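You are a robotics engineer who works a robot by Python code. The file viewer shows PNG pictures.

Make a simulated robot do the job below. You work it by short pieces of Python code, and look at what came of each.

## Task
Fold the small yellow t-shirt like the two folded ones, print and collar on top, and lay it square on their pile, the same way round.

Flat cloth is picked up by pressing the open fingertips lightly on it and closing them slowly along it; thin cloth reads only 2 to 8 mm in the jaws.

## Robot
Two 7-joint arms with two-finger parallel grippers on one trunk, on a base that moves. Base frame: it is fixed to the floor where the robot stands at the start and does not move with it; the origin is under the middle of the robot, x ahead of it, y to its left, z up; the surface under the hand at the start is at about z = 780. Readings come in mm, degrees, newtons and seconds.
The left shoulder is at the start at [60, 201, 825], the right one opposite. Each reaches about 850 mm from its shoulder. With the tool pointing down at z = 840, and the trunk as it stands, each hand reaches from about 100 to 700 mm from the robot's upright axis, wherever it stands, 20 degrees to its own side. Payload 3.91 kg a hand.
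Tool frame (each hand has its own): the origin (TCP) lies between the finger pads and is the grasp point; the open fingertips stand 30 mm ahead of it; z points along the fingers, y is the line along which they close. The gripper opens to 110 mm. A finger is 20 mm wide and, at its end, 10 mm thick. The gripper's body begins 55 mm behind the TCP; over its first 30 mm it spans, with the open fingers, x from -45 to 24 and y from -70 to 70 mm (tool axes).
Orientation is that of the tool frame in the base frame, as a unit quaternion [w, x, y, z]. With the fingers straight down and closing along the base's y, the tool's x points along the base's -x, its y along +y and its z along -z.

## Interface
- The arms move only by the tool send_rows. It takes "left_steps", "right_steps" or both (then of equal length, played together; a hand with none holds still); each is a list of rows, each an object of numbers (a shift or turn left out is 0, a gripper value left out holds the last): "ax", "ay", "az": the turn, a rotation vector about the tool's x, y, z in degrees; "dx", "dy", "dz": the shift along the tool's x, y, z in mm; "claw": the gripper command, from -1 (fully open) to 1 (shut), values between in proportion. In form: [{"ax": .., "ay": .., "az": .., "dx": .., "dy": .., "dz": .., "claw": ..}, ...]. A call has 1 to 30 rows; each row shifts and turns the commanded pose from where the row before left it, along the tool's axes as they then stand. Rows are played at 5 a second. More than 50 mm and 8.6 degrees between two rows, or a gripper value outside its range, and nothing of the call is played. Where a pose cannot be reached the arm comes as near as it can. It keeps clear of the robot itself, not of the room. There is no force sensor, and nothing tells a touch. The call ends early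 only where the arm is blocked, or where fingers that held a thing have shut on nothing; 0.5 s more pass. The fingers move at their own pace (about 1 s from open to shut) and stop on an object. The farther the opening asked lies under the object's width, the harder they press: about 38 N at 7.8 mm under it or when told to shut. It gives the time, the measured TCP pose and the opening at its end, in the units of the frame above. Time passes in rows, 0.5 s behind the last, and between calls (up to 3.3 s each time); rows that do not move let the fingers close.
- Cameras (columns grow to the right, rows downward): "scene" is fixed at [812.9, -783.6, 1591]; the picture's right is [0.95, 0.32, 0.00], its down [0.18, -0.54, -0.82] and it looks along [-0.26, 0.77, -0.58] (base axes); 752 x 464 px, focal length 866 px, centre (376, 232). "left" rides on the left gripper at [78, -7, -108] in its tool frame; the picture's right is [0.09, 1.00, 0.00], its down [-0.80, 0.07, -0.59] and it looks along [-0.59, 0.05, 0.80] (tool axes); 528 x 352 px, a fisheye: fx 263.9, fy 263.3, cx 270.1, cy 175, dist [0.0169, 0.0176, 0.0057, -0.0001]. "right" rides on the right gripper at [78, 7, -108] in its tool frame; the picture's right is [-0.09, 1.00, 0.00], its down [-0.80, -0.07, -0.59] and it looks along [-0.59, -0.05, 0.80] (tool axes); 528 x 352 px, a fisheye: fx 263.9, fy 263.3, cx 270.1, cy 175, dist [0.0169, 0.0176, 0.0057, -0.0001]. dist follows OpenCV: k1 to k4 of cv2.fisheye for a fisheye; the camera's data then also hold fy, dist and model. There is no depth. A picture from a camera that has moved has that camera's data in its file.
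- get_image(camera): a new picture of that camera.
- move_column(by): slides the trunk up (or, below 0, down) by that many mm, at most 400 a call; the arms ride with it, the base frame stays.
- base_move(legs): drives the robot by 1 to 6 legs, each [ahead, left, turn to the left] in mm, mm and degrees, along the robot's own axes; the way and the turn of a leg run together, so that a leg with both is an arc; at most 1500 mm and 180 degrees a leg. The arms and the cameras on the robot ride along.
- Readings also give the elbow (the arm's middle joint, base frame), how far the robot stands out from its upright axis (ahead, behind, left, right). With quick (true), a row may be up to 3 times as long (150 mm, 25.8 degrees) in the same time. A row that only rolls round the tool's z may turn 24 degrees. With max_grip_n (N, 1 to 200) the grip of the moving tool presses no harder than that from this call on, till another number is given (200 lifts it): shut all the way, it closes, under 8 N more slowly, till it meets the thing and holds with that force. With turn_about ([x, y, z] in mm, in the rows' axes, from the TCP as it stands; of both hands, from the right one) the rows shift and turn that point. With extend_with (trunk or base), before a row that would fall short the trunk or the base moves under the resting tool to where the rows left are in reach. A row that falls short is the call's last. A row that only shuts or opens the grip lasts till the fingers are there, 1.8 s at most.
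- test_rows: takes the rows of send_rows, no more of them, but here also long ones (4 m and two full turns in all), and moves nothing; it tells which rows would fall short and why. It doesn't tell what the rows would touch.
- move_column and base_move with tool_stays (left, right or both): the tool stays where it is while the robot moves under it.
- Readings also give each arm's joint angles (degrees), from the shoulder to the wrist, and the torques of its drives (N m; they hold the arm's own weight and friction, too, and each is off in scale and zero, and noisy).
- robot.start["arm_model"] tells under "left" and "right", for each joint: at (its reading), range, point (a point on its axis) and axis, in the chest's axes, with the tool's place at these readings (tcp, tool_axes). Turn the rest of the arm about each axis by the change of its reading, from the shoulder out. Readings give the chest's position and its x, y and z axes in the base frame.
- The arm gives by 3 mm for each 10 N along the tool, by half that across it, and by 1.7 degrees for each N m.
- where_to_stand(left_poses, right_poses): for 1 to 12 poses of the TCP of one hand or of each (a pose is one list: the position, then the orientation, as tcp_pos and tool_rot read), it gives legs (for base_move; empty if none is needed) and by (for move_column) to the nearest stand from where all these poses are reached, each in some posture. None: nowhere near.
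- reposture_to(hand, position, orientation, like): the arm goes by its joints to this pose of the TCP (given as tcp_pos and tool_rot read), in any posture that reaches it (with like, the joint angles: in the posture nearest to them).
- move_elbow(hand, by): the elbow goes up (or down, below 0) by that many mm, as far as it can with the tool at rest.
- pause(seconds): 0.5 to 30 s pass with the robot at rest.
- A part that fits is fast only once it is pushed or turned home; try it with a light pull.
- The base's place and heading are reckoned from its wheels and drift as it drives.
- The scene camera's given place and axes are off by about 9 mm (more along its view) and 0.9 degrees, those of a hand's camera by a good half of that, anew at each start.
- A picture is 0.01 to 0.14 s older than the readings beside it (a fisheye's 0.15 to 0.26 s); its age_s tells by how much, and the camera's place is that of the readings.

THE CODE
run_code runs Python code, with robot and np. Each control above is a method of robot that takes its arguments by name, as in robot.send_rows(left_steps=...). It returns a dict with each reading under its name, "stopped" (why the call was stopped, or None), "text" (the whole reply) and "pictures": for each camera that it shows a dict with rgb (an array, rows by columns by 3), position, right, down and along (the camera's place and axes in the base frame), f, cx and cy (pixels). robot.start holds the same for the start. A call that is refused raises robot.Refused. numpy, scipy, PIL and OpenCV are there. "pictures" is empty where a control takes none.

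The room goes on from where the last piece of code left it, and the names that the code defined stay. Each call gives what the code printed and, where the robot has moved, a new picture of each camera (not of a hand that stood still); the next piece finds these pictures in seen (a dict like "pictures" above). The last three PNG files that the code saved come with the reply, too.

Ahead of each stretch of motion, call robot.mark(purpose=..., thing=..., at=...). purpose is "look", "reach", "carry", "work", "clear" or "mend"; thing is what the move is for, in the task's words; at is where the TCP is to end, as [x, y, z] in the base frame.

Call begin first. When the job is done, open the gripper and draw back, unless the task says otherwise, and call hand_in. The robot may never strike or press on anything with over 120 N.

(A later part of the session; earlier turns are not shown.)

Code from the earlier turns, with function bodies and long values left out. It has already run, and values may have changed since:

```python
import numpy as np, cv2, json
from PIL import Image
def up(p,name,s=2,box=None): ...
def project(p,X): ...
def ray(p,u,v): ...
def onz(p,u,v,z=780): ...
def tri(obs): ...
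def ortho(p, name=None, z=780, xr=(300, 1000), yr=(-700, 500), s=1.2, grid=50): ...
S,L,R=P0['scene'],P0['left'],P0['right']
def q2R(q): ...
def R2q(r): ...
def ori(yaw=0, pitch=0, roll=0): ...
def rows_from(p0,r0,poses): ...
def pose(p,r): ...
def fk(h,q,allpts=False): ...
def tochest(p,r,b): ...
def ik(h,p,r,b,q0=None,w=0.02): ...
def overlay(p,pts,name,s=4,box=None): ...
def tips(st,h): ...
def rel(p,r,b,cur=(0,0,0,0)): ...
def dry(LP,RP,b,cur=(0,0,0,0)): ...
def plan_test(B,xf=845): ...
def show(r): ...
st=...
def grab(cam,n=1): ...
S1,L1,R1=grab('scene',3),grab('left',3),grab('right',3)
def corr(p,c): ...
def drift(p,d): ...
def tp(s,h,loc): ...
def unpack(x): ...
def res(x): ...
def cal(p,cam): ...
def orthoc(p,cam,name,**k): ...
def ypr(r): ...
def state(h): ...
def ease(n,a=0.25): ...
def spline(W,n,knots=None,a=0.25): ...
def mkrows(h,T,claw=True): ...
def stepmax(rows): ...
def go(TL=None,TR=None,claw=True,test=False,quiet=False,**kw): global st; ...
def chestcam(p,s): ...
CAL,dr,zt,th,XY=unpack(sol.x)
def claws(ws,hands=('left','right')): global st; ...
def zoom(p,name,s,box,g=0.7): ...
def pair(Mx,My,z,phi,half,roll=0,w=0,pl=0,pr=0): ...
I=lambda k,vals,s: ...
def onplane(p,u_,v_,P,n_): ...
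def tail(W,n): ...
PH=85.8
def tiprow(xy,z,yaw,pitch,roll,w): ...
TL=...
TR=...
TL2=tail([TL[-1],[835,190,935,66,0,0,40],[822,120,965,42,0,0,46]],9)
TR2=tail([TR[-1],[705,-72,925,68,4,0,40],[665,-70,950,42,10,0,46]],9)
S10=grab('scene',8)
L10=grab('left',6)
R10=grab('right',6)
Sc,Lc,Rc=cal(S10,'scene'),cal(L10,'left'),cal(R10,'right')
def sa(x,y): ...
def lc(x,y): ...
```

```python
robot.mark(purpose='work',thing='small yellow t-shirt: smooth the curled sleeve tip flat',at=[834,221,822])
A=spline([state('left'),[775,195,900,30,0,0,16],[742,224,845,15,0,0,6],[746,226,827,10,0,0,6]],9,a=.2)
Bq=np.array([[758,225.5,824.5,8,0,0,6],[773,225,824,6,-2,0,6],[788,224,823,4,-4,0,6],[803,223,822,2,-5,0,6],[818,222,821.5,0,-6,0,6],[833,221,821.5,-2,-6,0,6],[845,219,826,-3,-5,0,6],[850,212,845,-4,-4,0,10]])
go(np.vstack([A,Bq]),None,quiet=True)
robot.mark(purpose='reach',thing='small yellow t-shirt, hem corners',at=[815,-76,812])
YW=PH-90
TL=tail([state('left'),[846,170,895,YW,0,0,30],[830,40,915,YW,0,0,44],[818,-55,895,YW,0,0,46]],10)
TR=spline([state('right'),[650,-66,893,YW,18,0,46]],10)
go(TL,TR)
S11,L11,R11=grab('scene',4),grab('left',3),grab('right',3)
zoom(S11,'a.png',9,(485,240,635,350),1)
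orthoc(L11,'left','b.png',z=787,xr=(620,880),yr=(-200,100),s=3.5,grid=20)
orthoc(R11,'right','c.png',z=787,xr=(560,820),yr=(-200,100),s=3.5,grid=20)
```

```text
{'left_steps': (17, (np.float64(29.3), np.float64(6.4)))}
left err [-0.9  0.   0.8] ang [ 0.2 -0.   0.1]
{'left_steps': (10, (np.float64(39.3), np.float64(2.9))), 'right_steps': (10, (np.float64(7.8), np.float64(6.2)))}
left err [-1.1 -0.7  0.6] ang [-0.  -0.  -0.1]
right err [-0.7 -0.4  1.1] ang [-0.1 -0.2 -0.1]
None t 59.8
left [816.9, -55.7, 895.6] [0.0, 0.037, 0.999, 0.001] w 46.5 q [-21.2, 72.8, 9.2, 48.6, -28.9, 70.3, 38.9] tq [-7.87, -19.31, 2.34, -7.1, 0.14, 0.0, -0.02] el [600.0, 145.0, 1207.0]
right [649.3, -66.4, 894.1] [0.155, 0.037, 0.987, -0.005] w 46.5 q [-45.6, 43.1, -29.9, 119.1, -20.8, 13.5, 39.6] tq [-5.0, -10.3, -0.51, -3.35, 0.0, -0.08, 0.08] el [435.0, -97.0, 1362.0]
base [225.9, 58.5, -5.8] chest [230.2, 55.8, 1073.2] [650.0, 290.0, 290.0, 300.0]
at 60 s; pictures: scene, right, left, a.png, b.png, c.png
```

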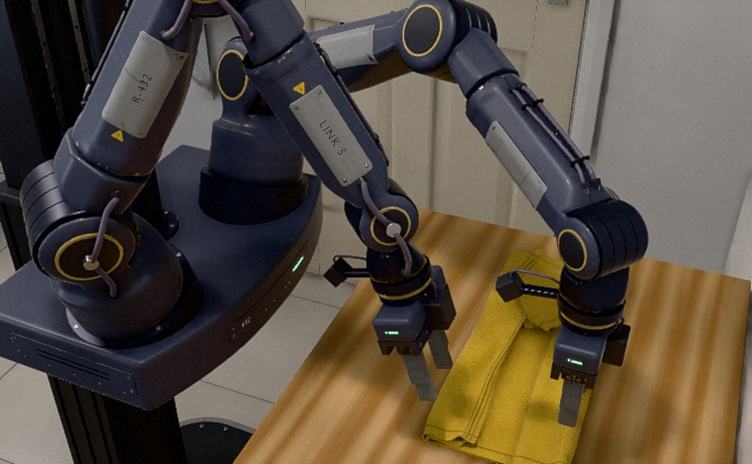

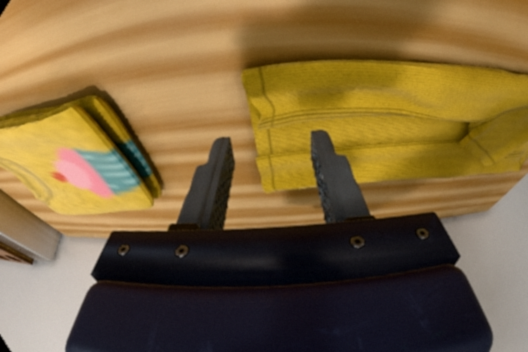

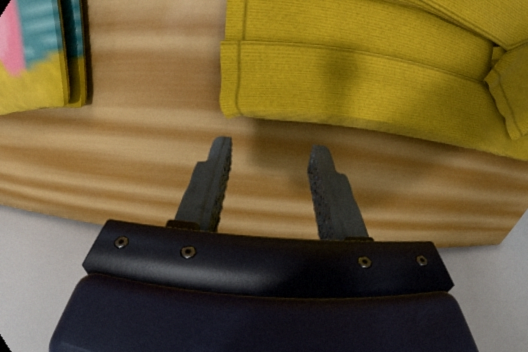

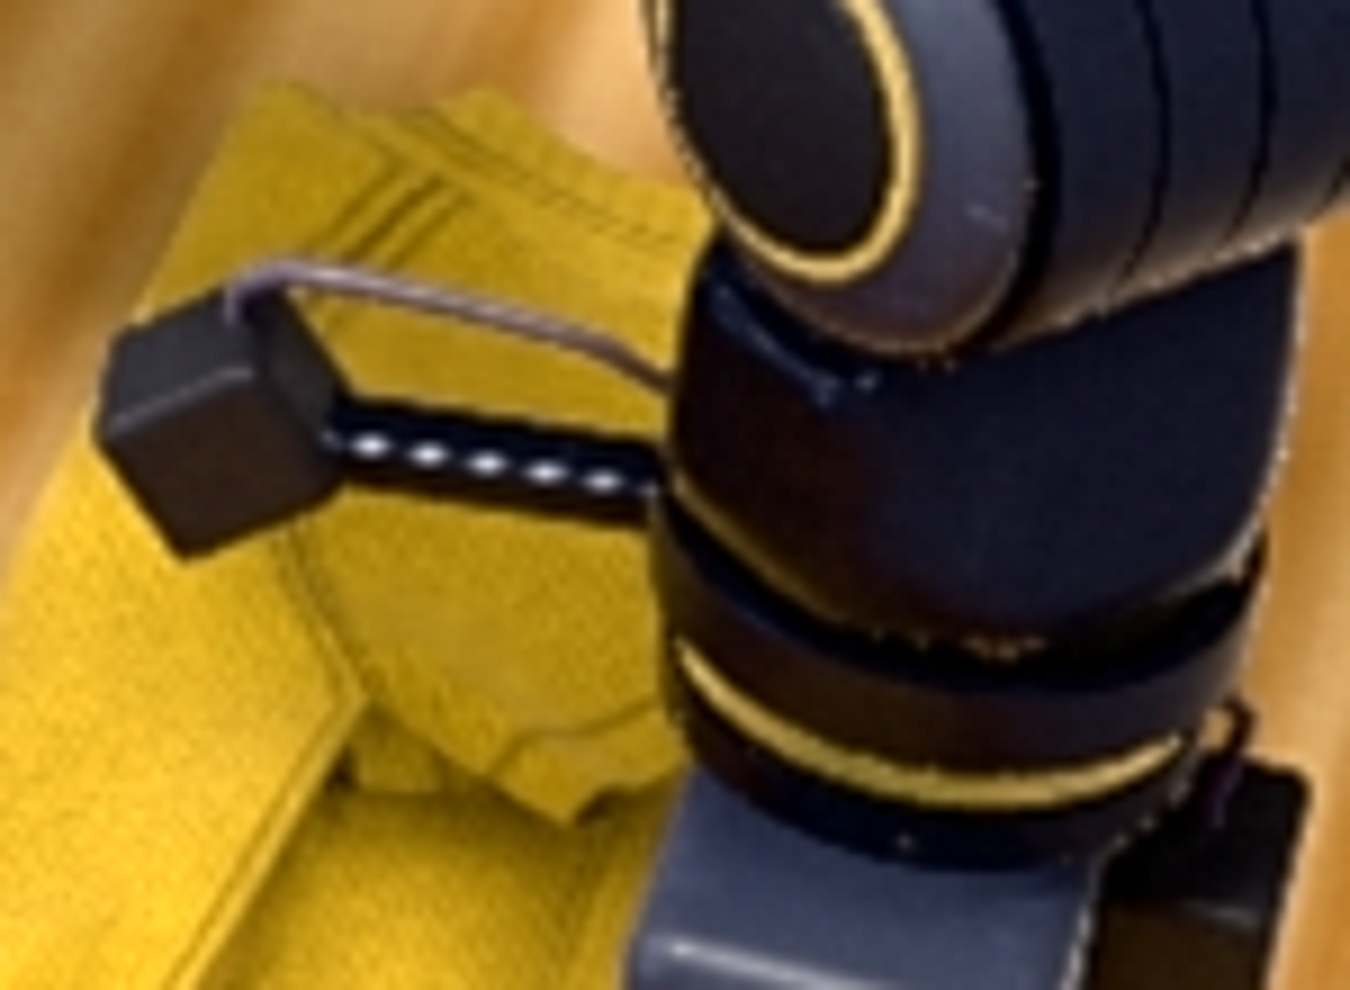

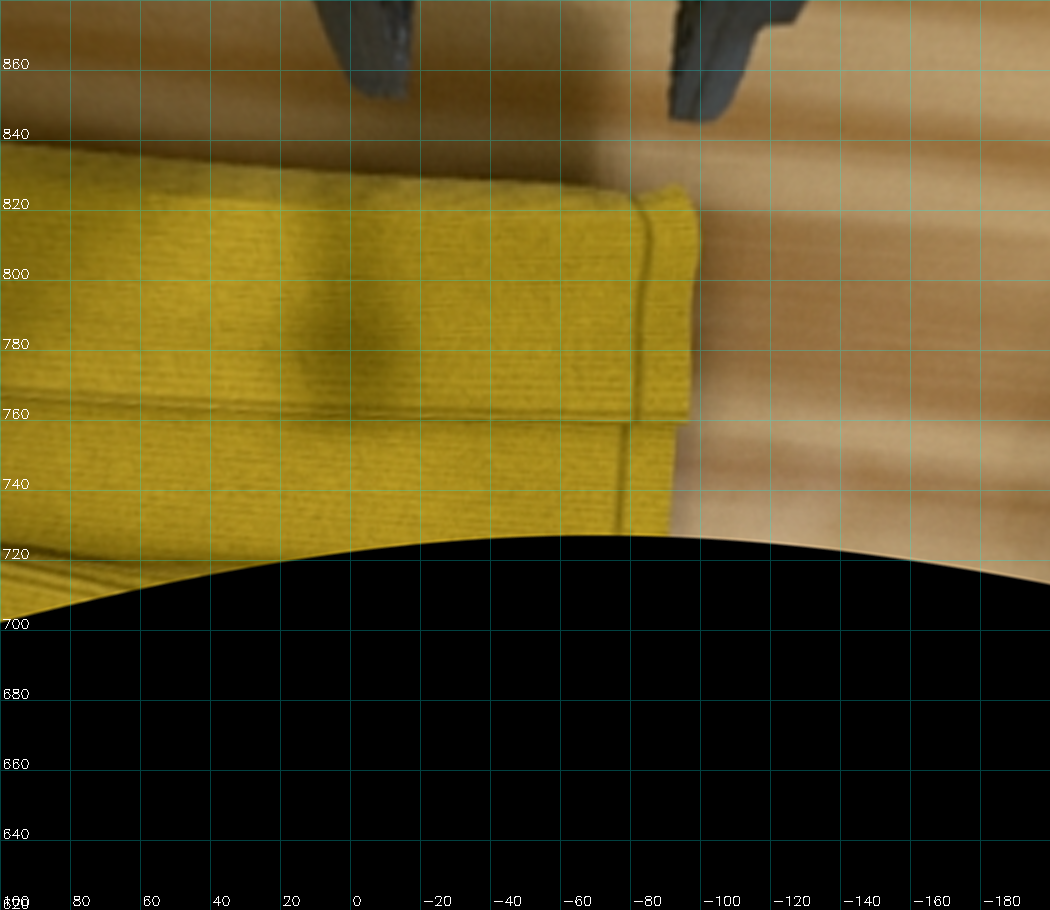

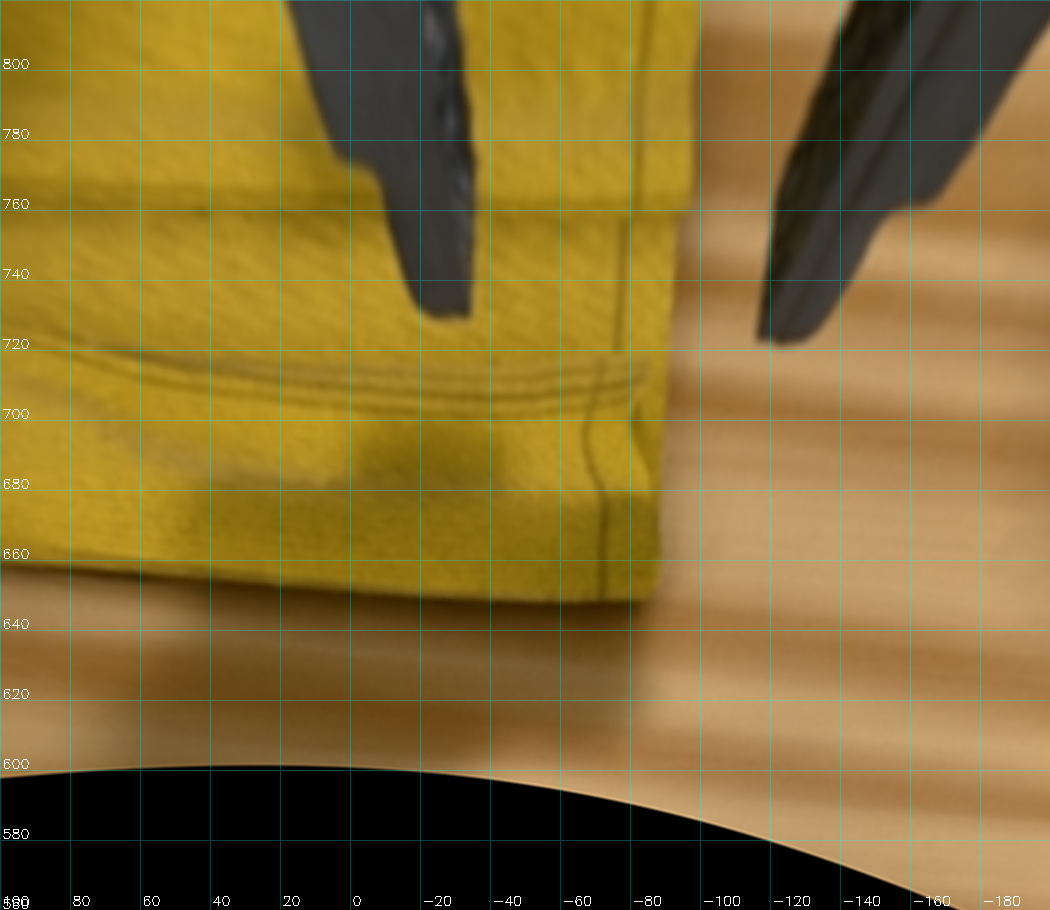

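```python
gL=np.array([813.,-77.]);gR=np.array([665.,-68.])
PR=12
def endrows(g,pitch,zs,w=44,roll=-5): return [tiprow(g,z,YW,pitch,roll,w) for z in zs]
a=endrows(gL,0,[810,790,784,780]);b=endrows(gR,PR,[812,792,786,782])
TL=np.vstack([spline([state('left'),a[0],a[1]],6),a[2:]]);TR=np.vstack([spline([state('right'),b[0],b[1]],6),b[2:]])
go(TL,TR)
S12,L12,R12=grab('scene',2),grab('left',2),grab('right',2)
zoom(L12,'l.png',3,(60,0,528,260));zoom(R12,'r.png',3,(60,0,528,260));zoom(L11,'a.png',8,(428,0,528,170),1)
```

```text
{'left_steps': (8, (np.float64(18.5), np.float64(2.1))), 'right_steps': (8, (np.float64(15.8), np.float64(3.3)))}
left err [-1.2 -0.9  3.8] ang [-0.   0.  -0.1]
right err [-1.   0.2  3.8] ang [-0.1  0.1  0.2]
None t 61.6
left [811.6, -80.5, 813.7] [0.002, 0.037, 0.998, 0.044] w 43.4 q [-23.9, 85.6, 5.9, 39.5, -30.6, 69.3, 41.3] tq [-6.21, -16.53, 1.26, -5.92, 0.09, 0.06, -0.07] el [602.0, 100.0, 1145.0]
right [657.6, -70.0, 815.0] [0.107, 0.033, 0.993, 0.038] w 43.7 q [-28.2, 53.2, -18.9, 113.7, -19.1, 7.6, 32.2] tq [-4.93, -9.65, 0.28, -1.67, 0.13, 0.17, 0.09] el [509.0, -124.0, 1308.0]
base [225.9, 58.5, -5.8] chest [229.6, 55.8, 1073.6] [650.0, 290.0, 290.0, 300.0]
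at 62 s; pictures: scene, right, left, l.png, r.png, a.png
```

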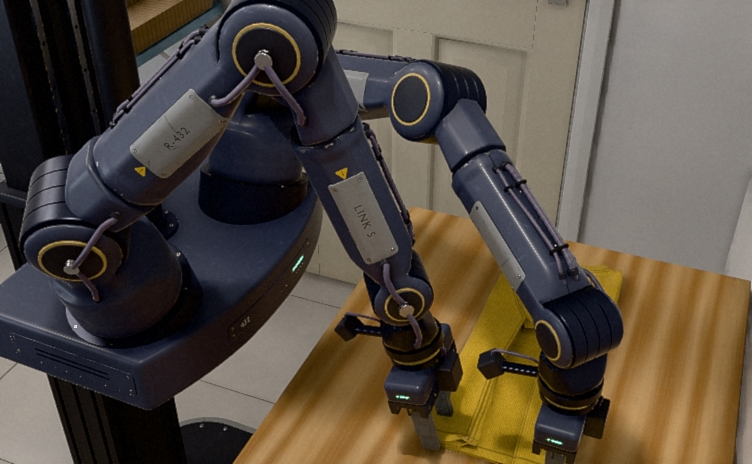

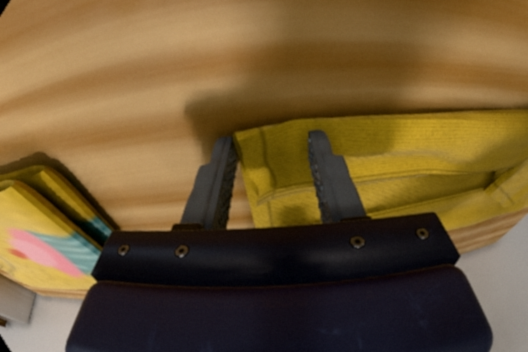

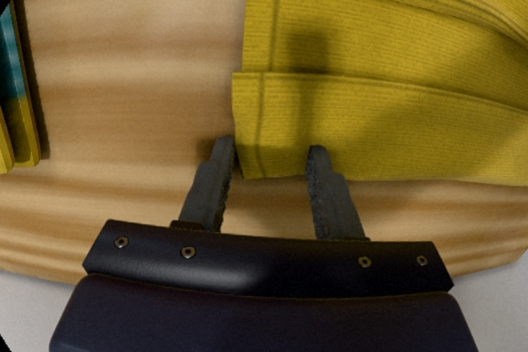

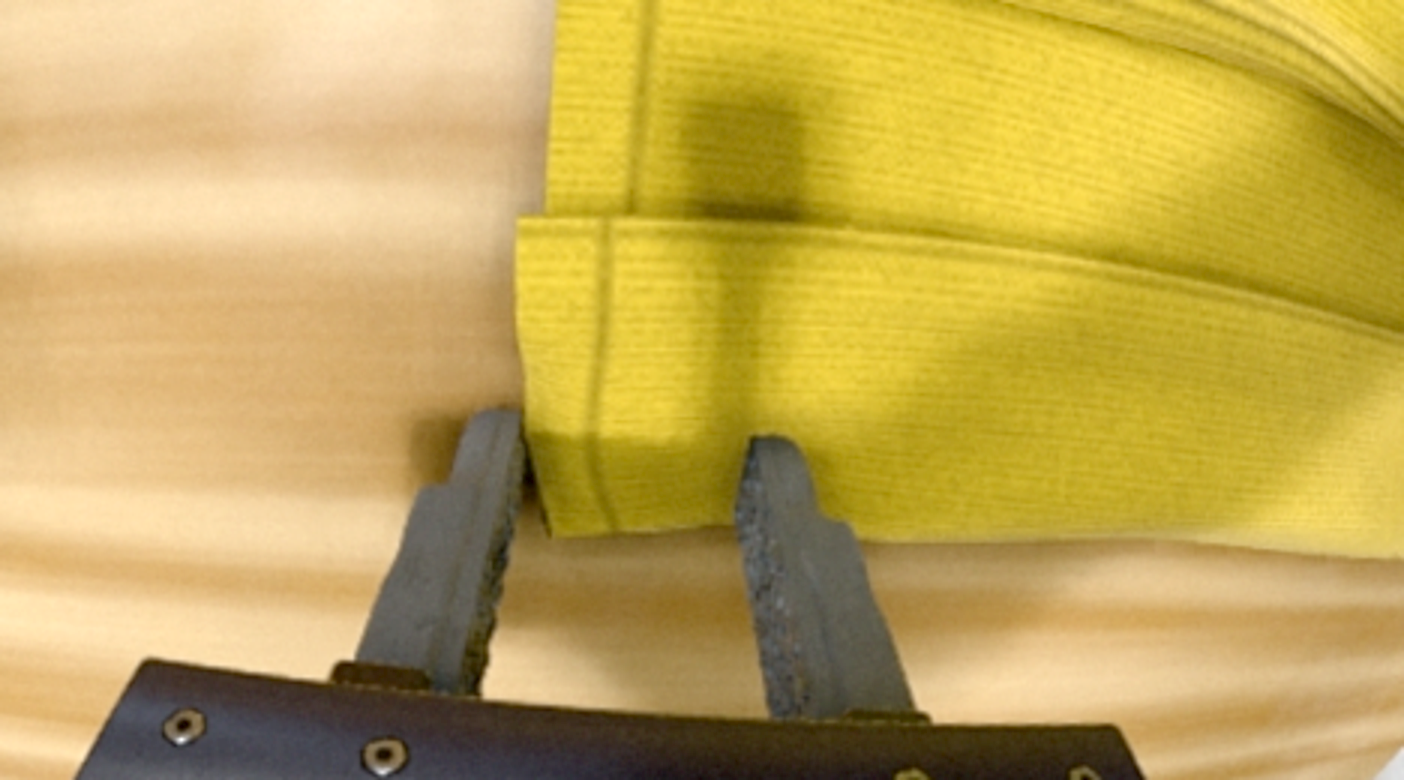

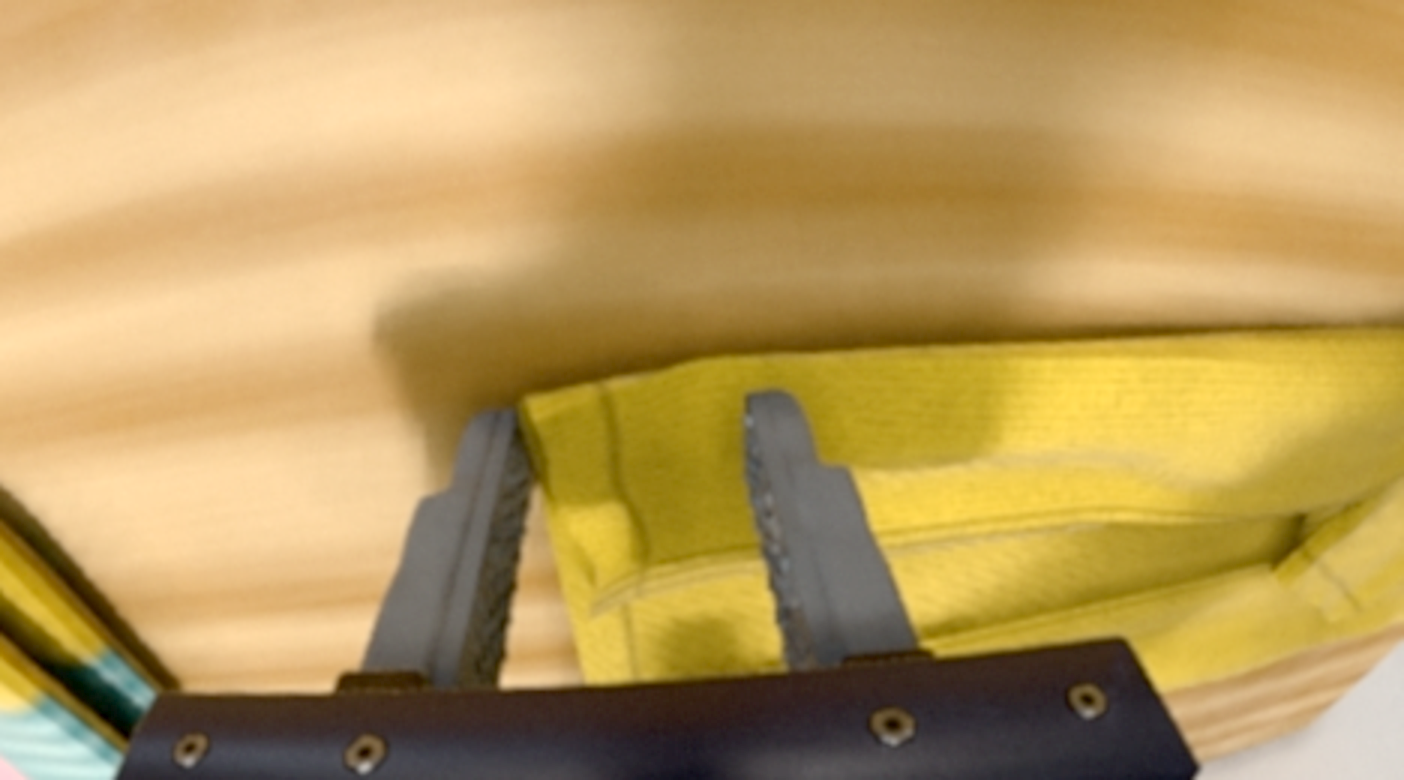

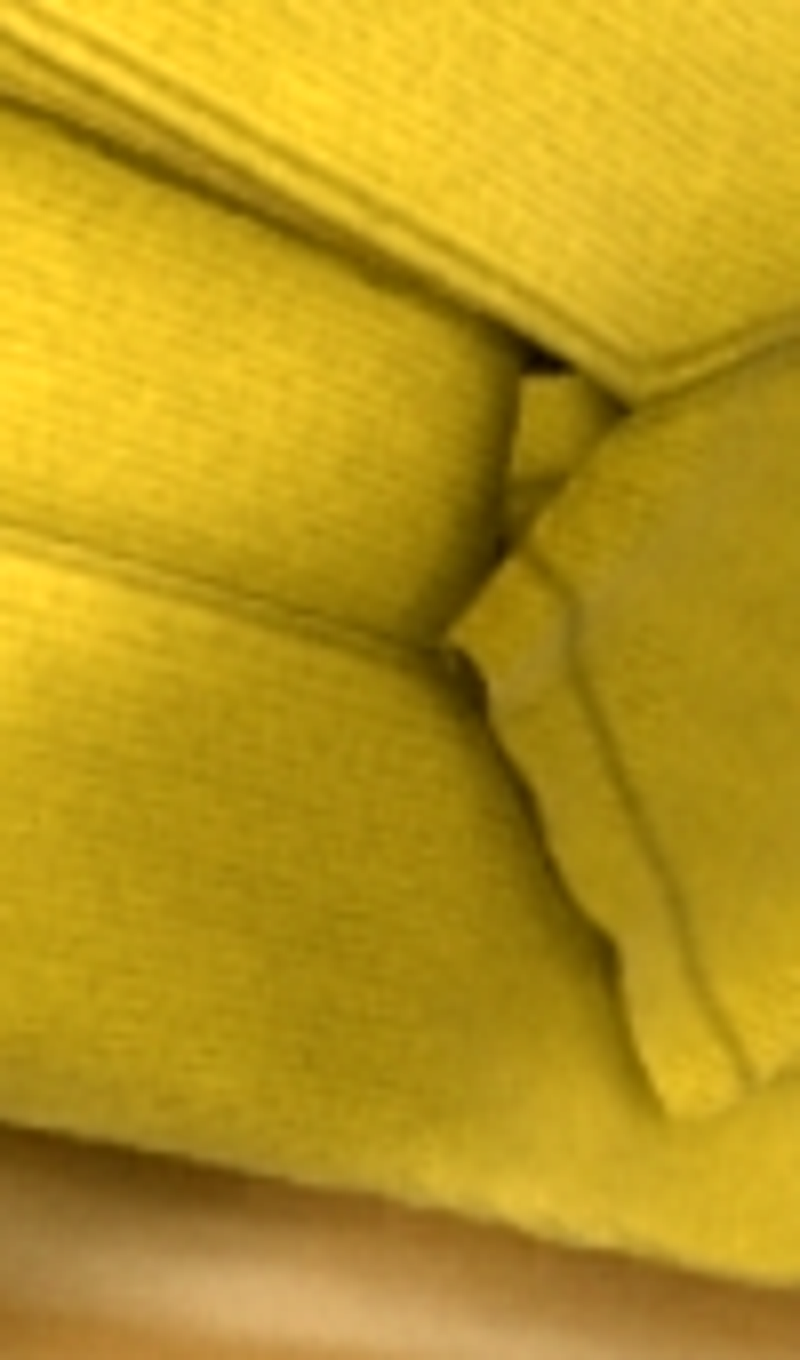

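```python
claws([36,29,22,15,0,0])
S13,L13,R13=grab('scene',2),grab('left',3),grab('right',3)
zoom(L13,'l.png',5,(150,0,420,230));zoom(R13,'r.png',6,(170,70,400,230))
orthoc(S13,'scene','a.png',z=787,xr=(560,920),yr=(-160,400),s=2.2)
```

```text
None t 69.0
left [812.3, -79.8, 814.0] [0.003, 0.036, 0.998, 0.047] w 8.3 q [-24.1, 85.8, 5.7, 39.1, -30.7, 69.7, 41.4] tq [-6.92, -15.68, 1.96, -4.98, 0.4, -0.29, -0.03] el [602.0, 99.0, 1144.0]
right [658.2, -69.9, 813.6] [0.107, 0.031, 0.993, 0.042] w 7.0 q [-27.4, 53.2, -18.3, 113.6, -19.3, 7.4, 31.8] tq [-4.64, -10.56, 0.33, -1.98, -0.01, 0.11, 0.0] el [511.0, -127.0, 1306.0]
base [225.9, 58.5, -5.8] chest [229.7, 55.9, 1073.2] [650.0, 290.0, 290.0, 300.0]
at 69 s; pictures: scene, right, left, l.png, r.png, a.png
```

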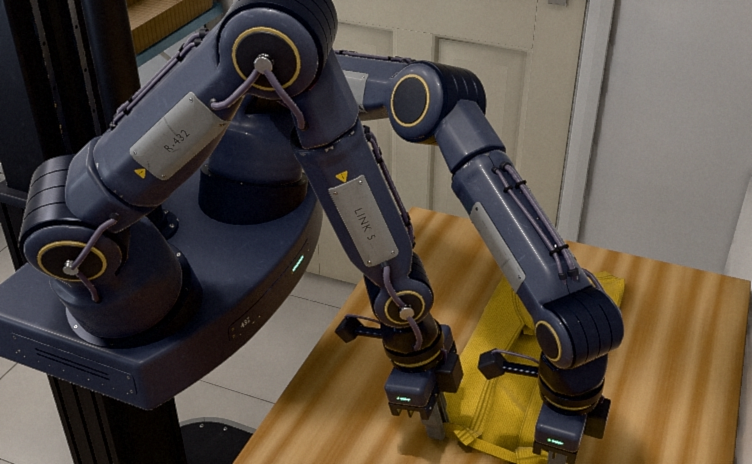

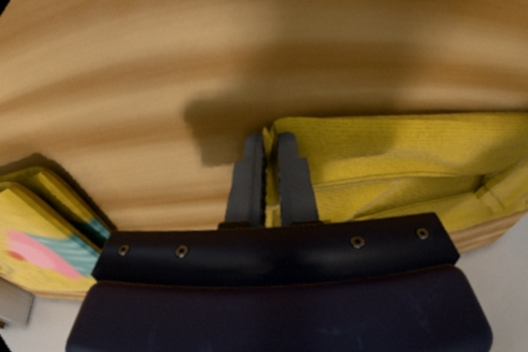

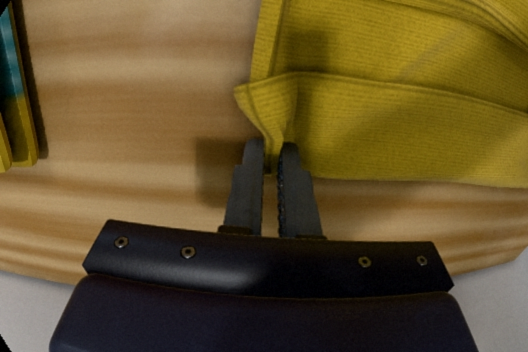

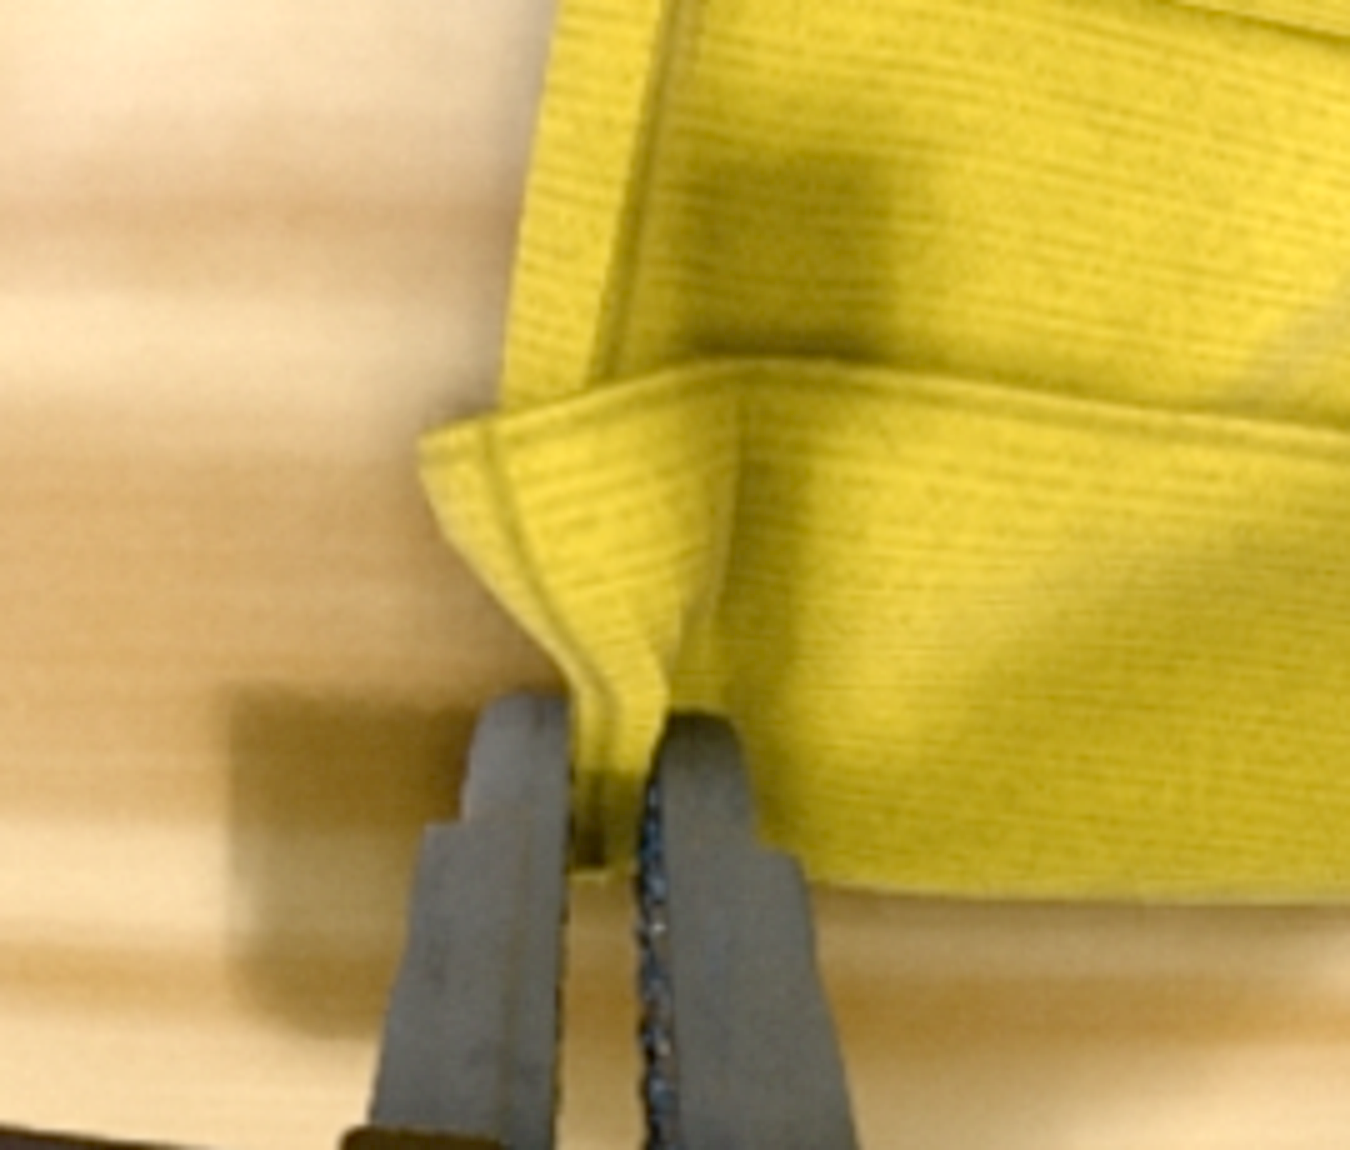

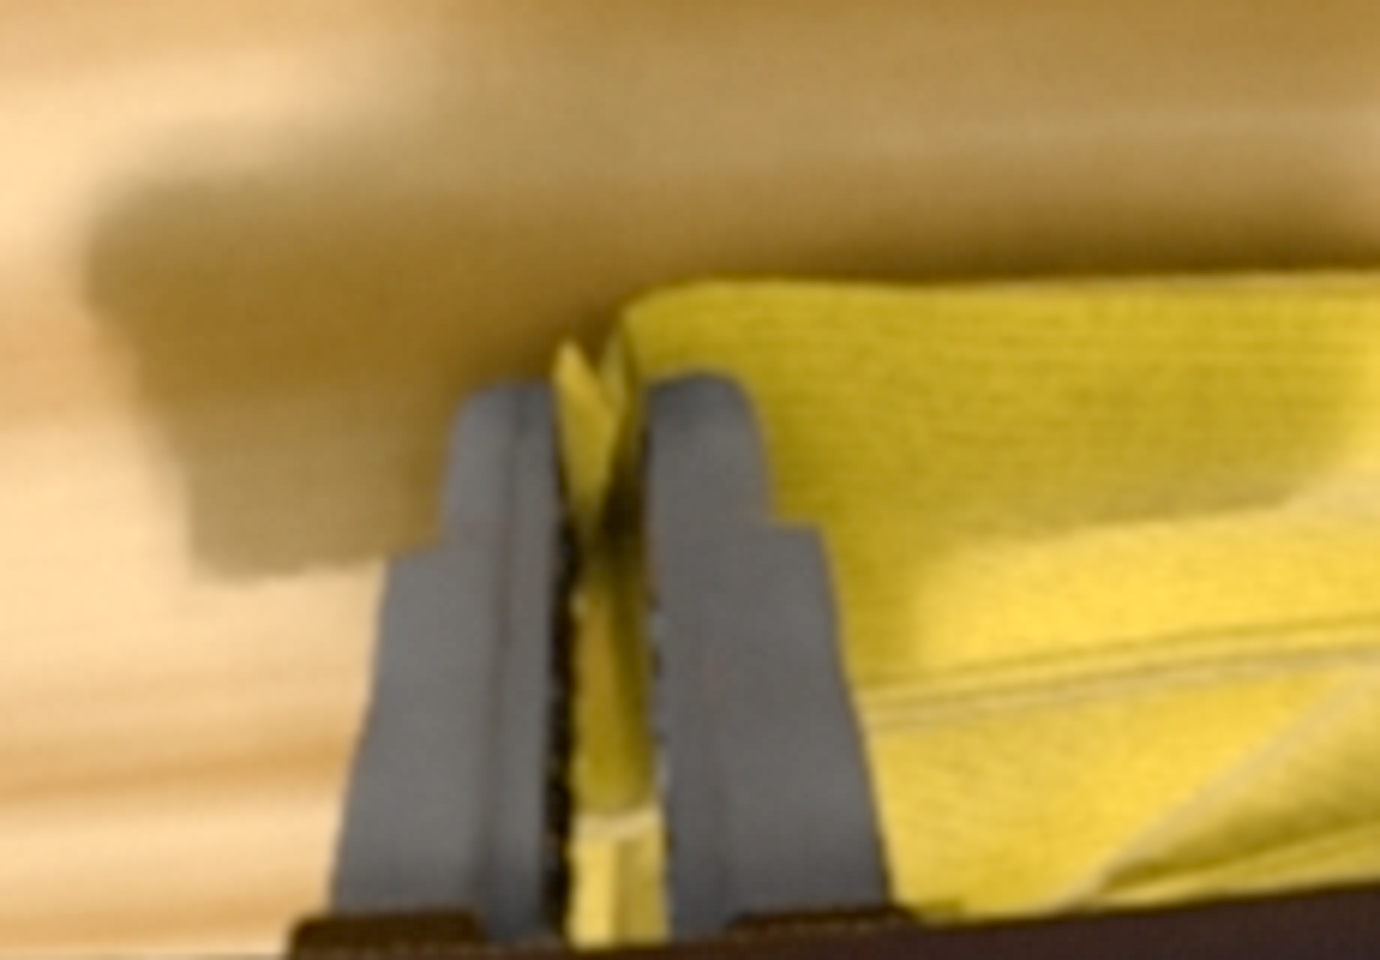

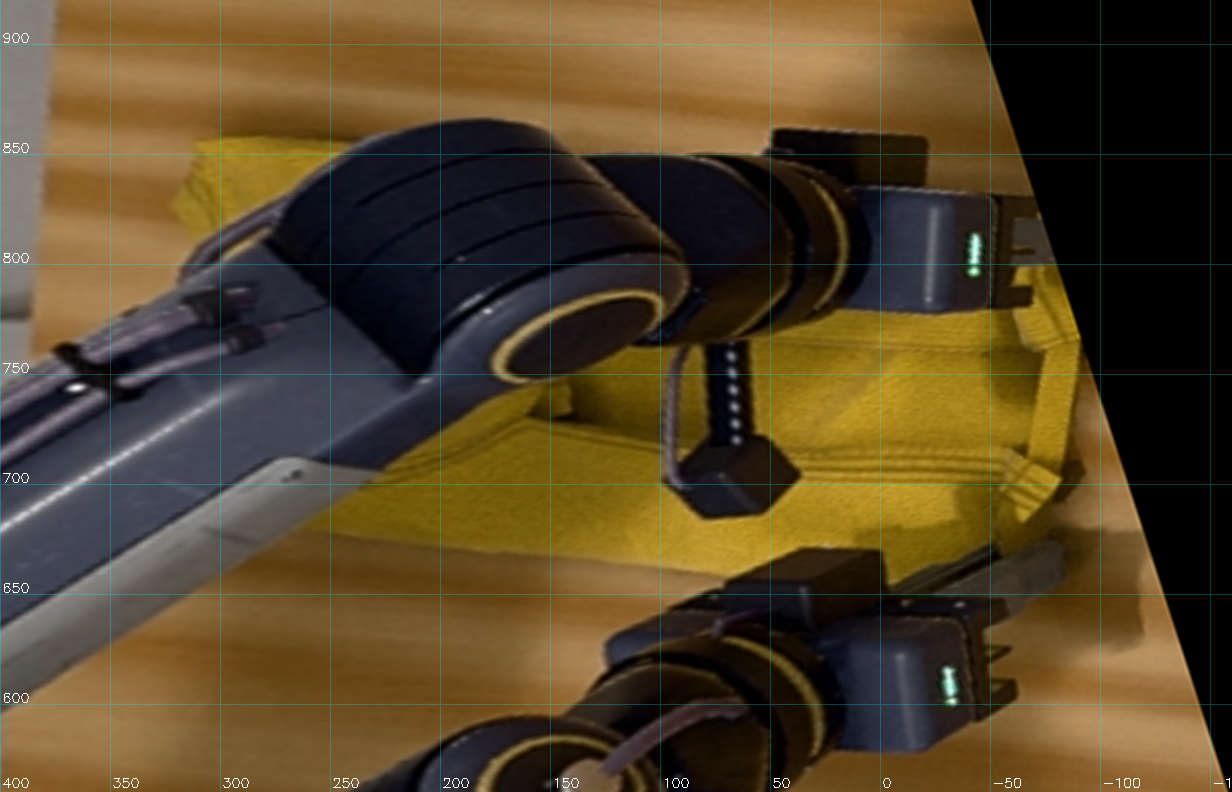

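```python
PH2=85.0;eu=np.array([np.cos(np.radians(PH2)),np.sin(np.radians(PH2))])
n=21;s=ease(n,.22);K=[0,.24,.5,.76,1]
d=I(K,[0,70,172,272,333],s);h=I(K,[1,88,142,104,23],s);ro=I([0,.25,.5,1],[-5,-6,2,20],s);pr=I([0,1],[PR,16],s);yw=I([0,1],[YW,PH2-90],s)
TL=np.array([tiprow(gL+eu*d[i]+[0.5*s[i],-1.2*s[i]],780+h[i],yw[i],0,ro[i],0) for i in range(n)])
TR=np.array([tiprow(gR+eu*d[i]+[-0.5*s[i],1.2*s[i]],781+h[i],yw[i],pr[i],ro[i],0) for i in range(n)])
robot.mark(purpose='work',thing='small yellow t-shirt: fold it in half, hem to shoulders',at=[float(a) for a in TL[-1][:3]])
go(TL,TR,claw=False)
S14,L14,R14=grab('scene',3),grab('left',3),grab('right',3)
zoom(L14,'l.png',3,(0,0,528,260));zoom(R14,'r.png',3,(0,0,528,260))
orthoc(S14,'scene','a.png',z=792,xr=(600,920),yr=(0,400),s=3)
```

```text
{'left_steps': (21, (np.float64(29.8), np.float64(2.5))), 'right_steps': (21, (np.float64(29.9), np.float64(2.6)))}
left err [-1.4  0.6  0.5] ang [ 0.3  0.1 -0.1]
right err [-0.6 -0.9  0.6] ang [ 0.2  0.1 -0.1]
None t 74.4
left [842.0, 264.4, 831.7] [-0.006, 0.041, 0.984, -0.173] w 7.0 q [24.7, 59.6, 18.2, 65.9, -19.0, 56.7, -3.8] tq [-7.08, -18.31, 3.89, -5.81, 0.32, -0.08, -0.02] el [589.0, 396.0, 1193.0]
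right [686.1, 274.9, 831.7] [0.131, 0.065, 0.973, -0.177] w 6.5 q [-62.6, 97.0, -20.0, 33.8, -13.5, 76.8, 65.4] tq [-5.01, -20.69, -1.13, -5.54, -0.41, 0.25, 0.04] el [451.0, 126.0, 1137.0]
base [225.9, 58.5, -5.8] chest [230.3, 58.1, 1073.9] [640.0, 290.0, 450.0, 290.0]
at 75 s; pictures: scene, right, left, l.png, r.png, a.png
```

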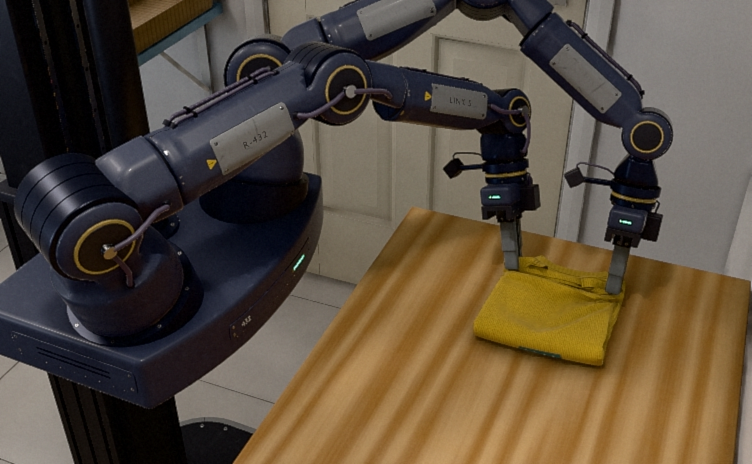

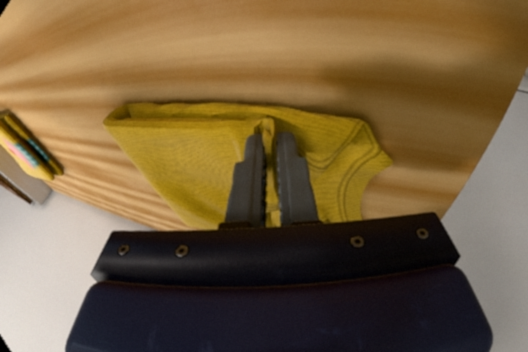

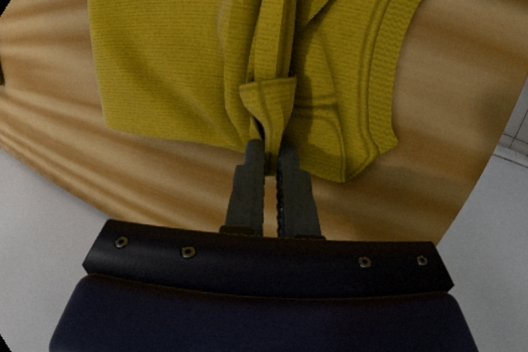

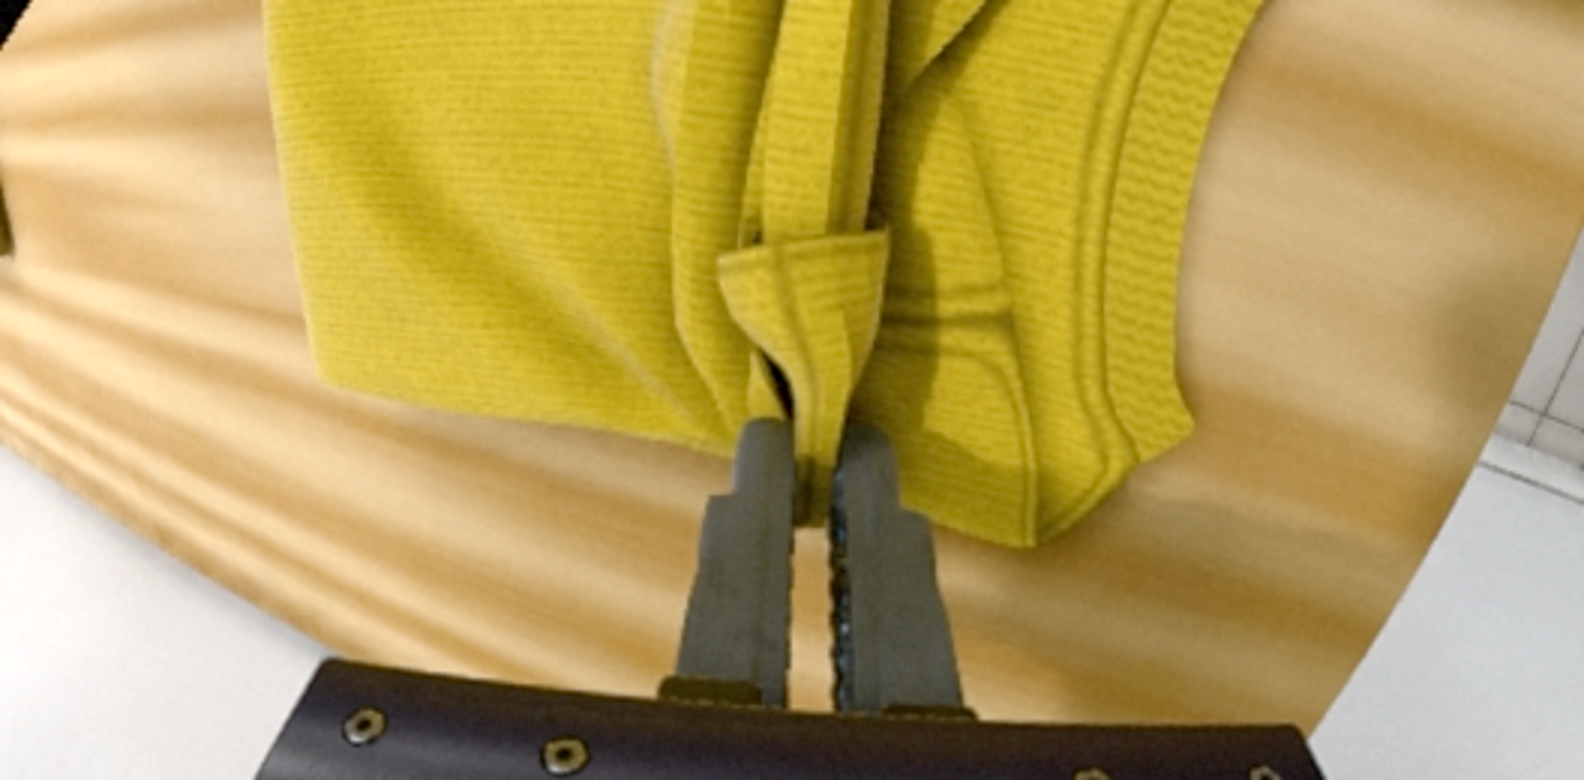

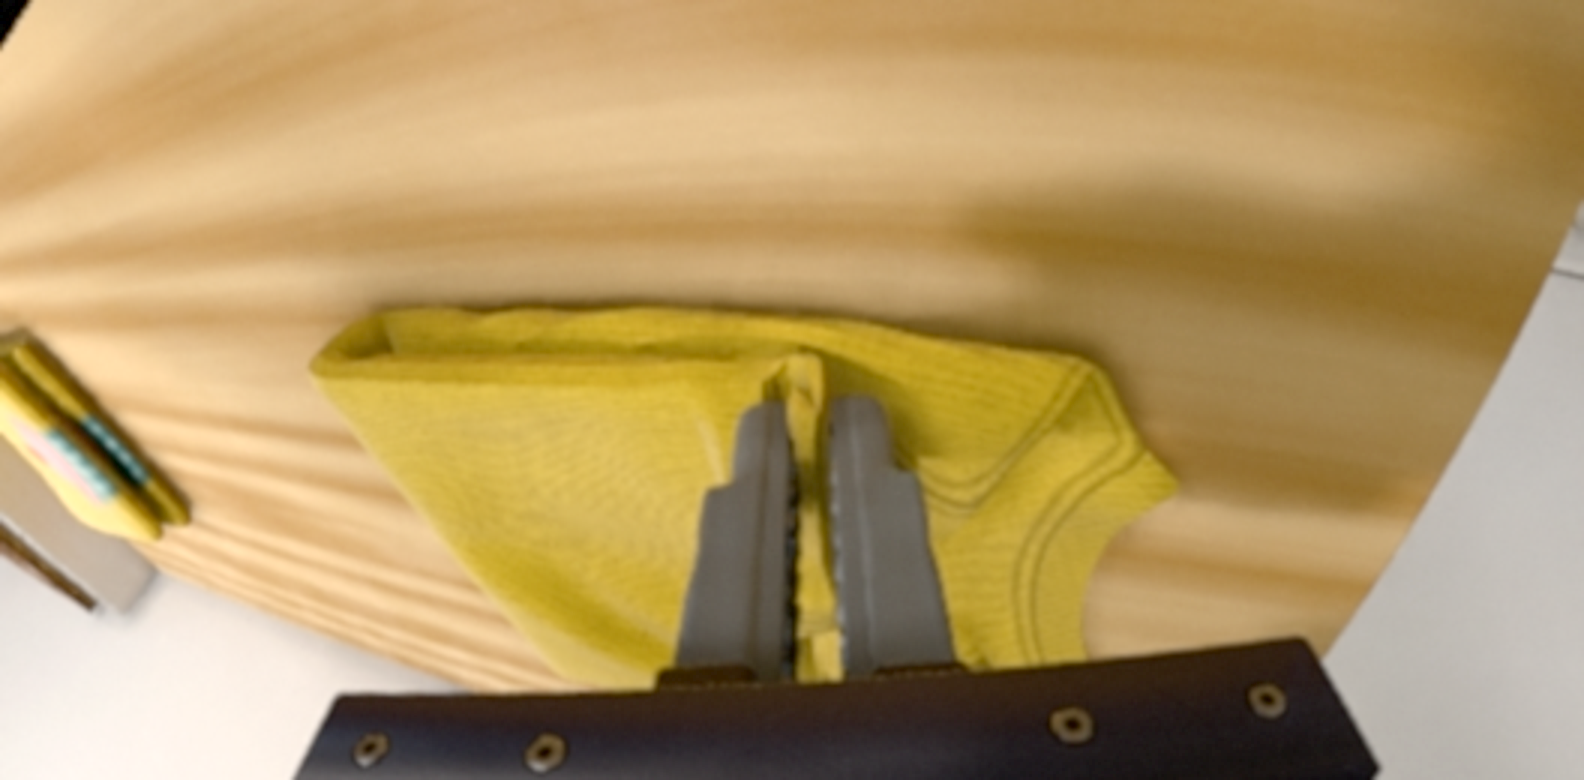

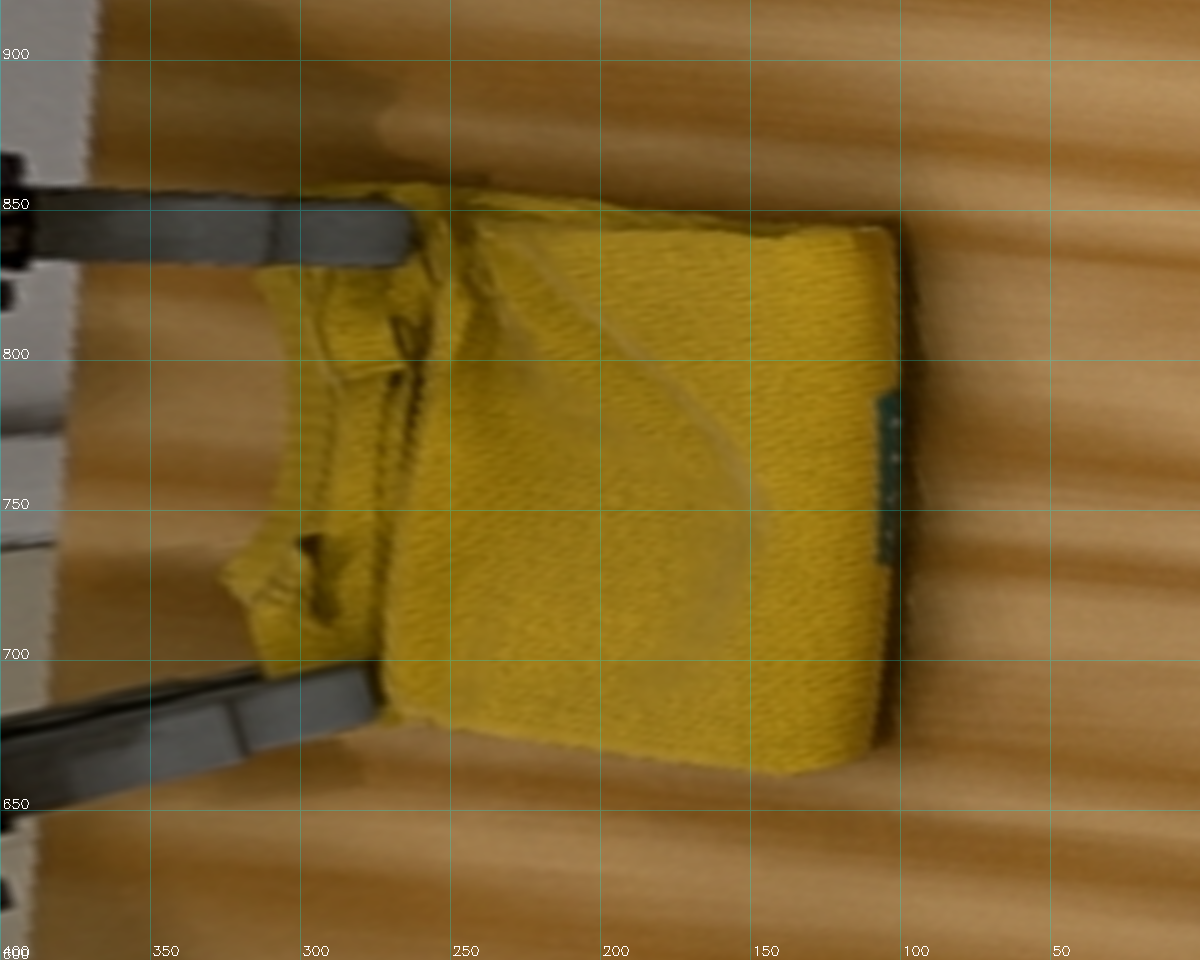

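```python
ims=[]
for p,c in ((R1,'right'),(R11,'right'),(R12,'right')):
    ims.append(orthoc(p,c,None,z=812,xr=(590,830),yr=(-480,-190),s=2.5,grid=20))
q=drift(cal(L,'left'),dr);q['cx']-=.5;q['cy']-=.5
ims.append(ortho(q,None,z=812,xr=(590,830),yr=(-480,-190),s=2.5,grid=20))
Image.fromarray(np.vstack([np.hstack(ims[:2]),np.hstack(ims[2:])])).save('a.png')
zoom(R11,'b.png',8,(0,75,175,225),1);zoom(R1,'c.png',8,(90,70,255,210),1)
```

```text
at 75 s; pictures: a.png, b.png, c.png
```

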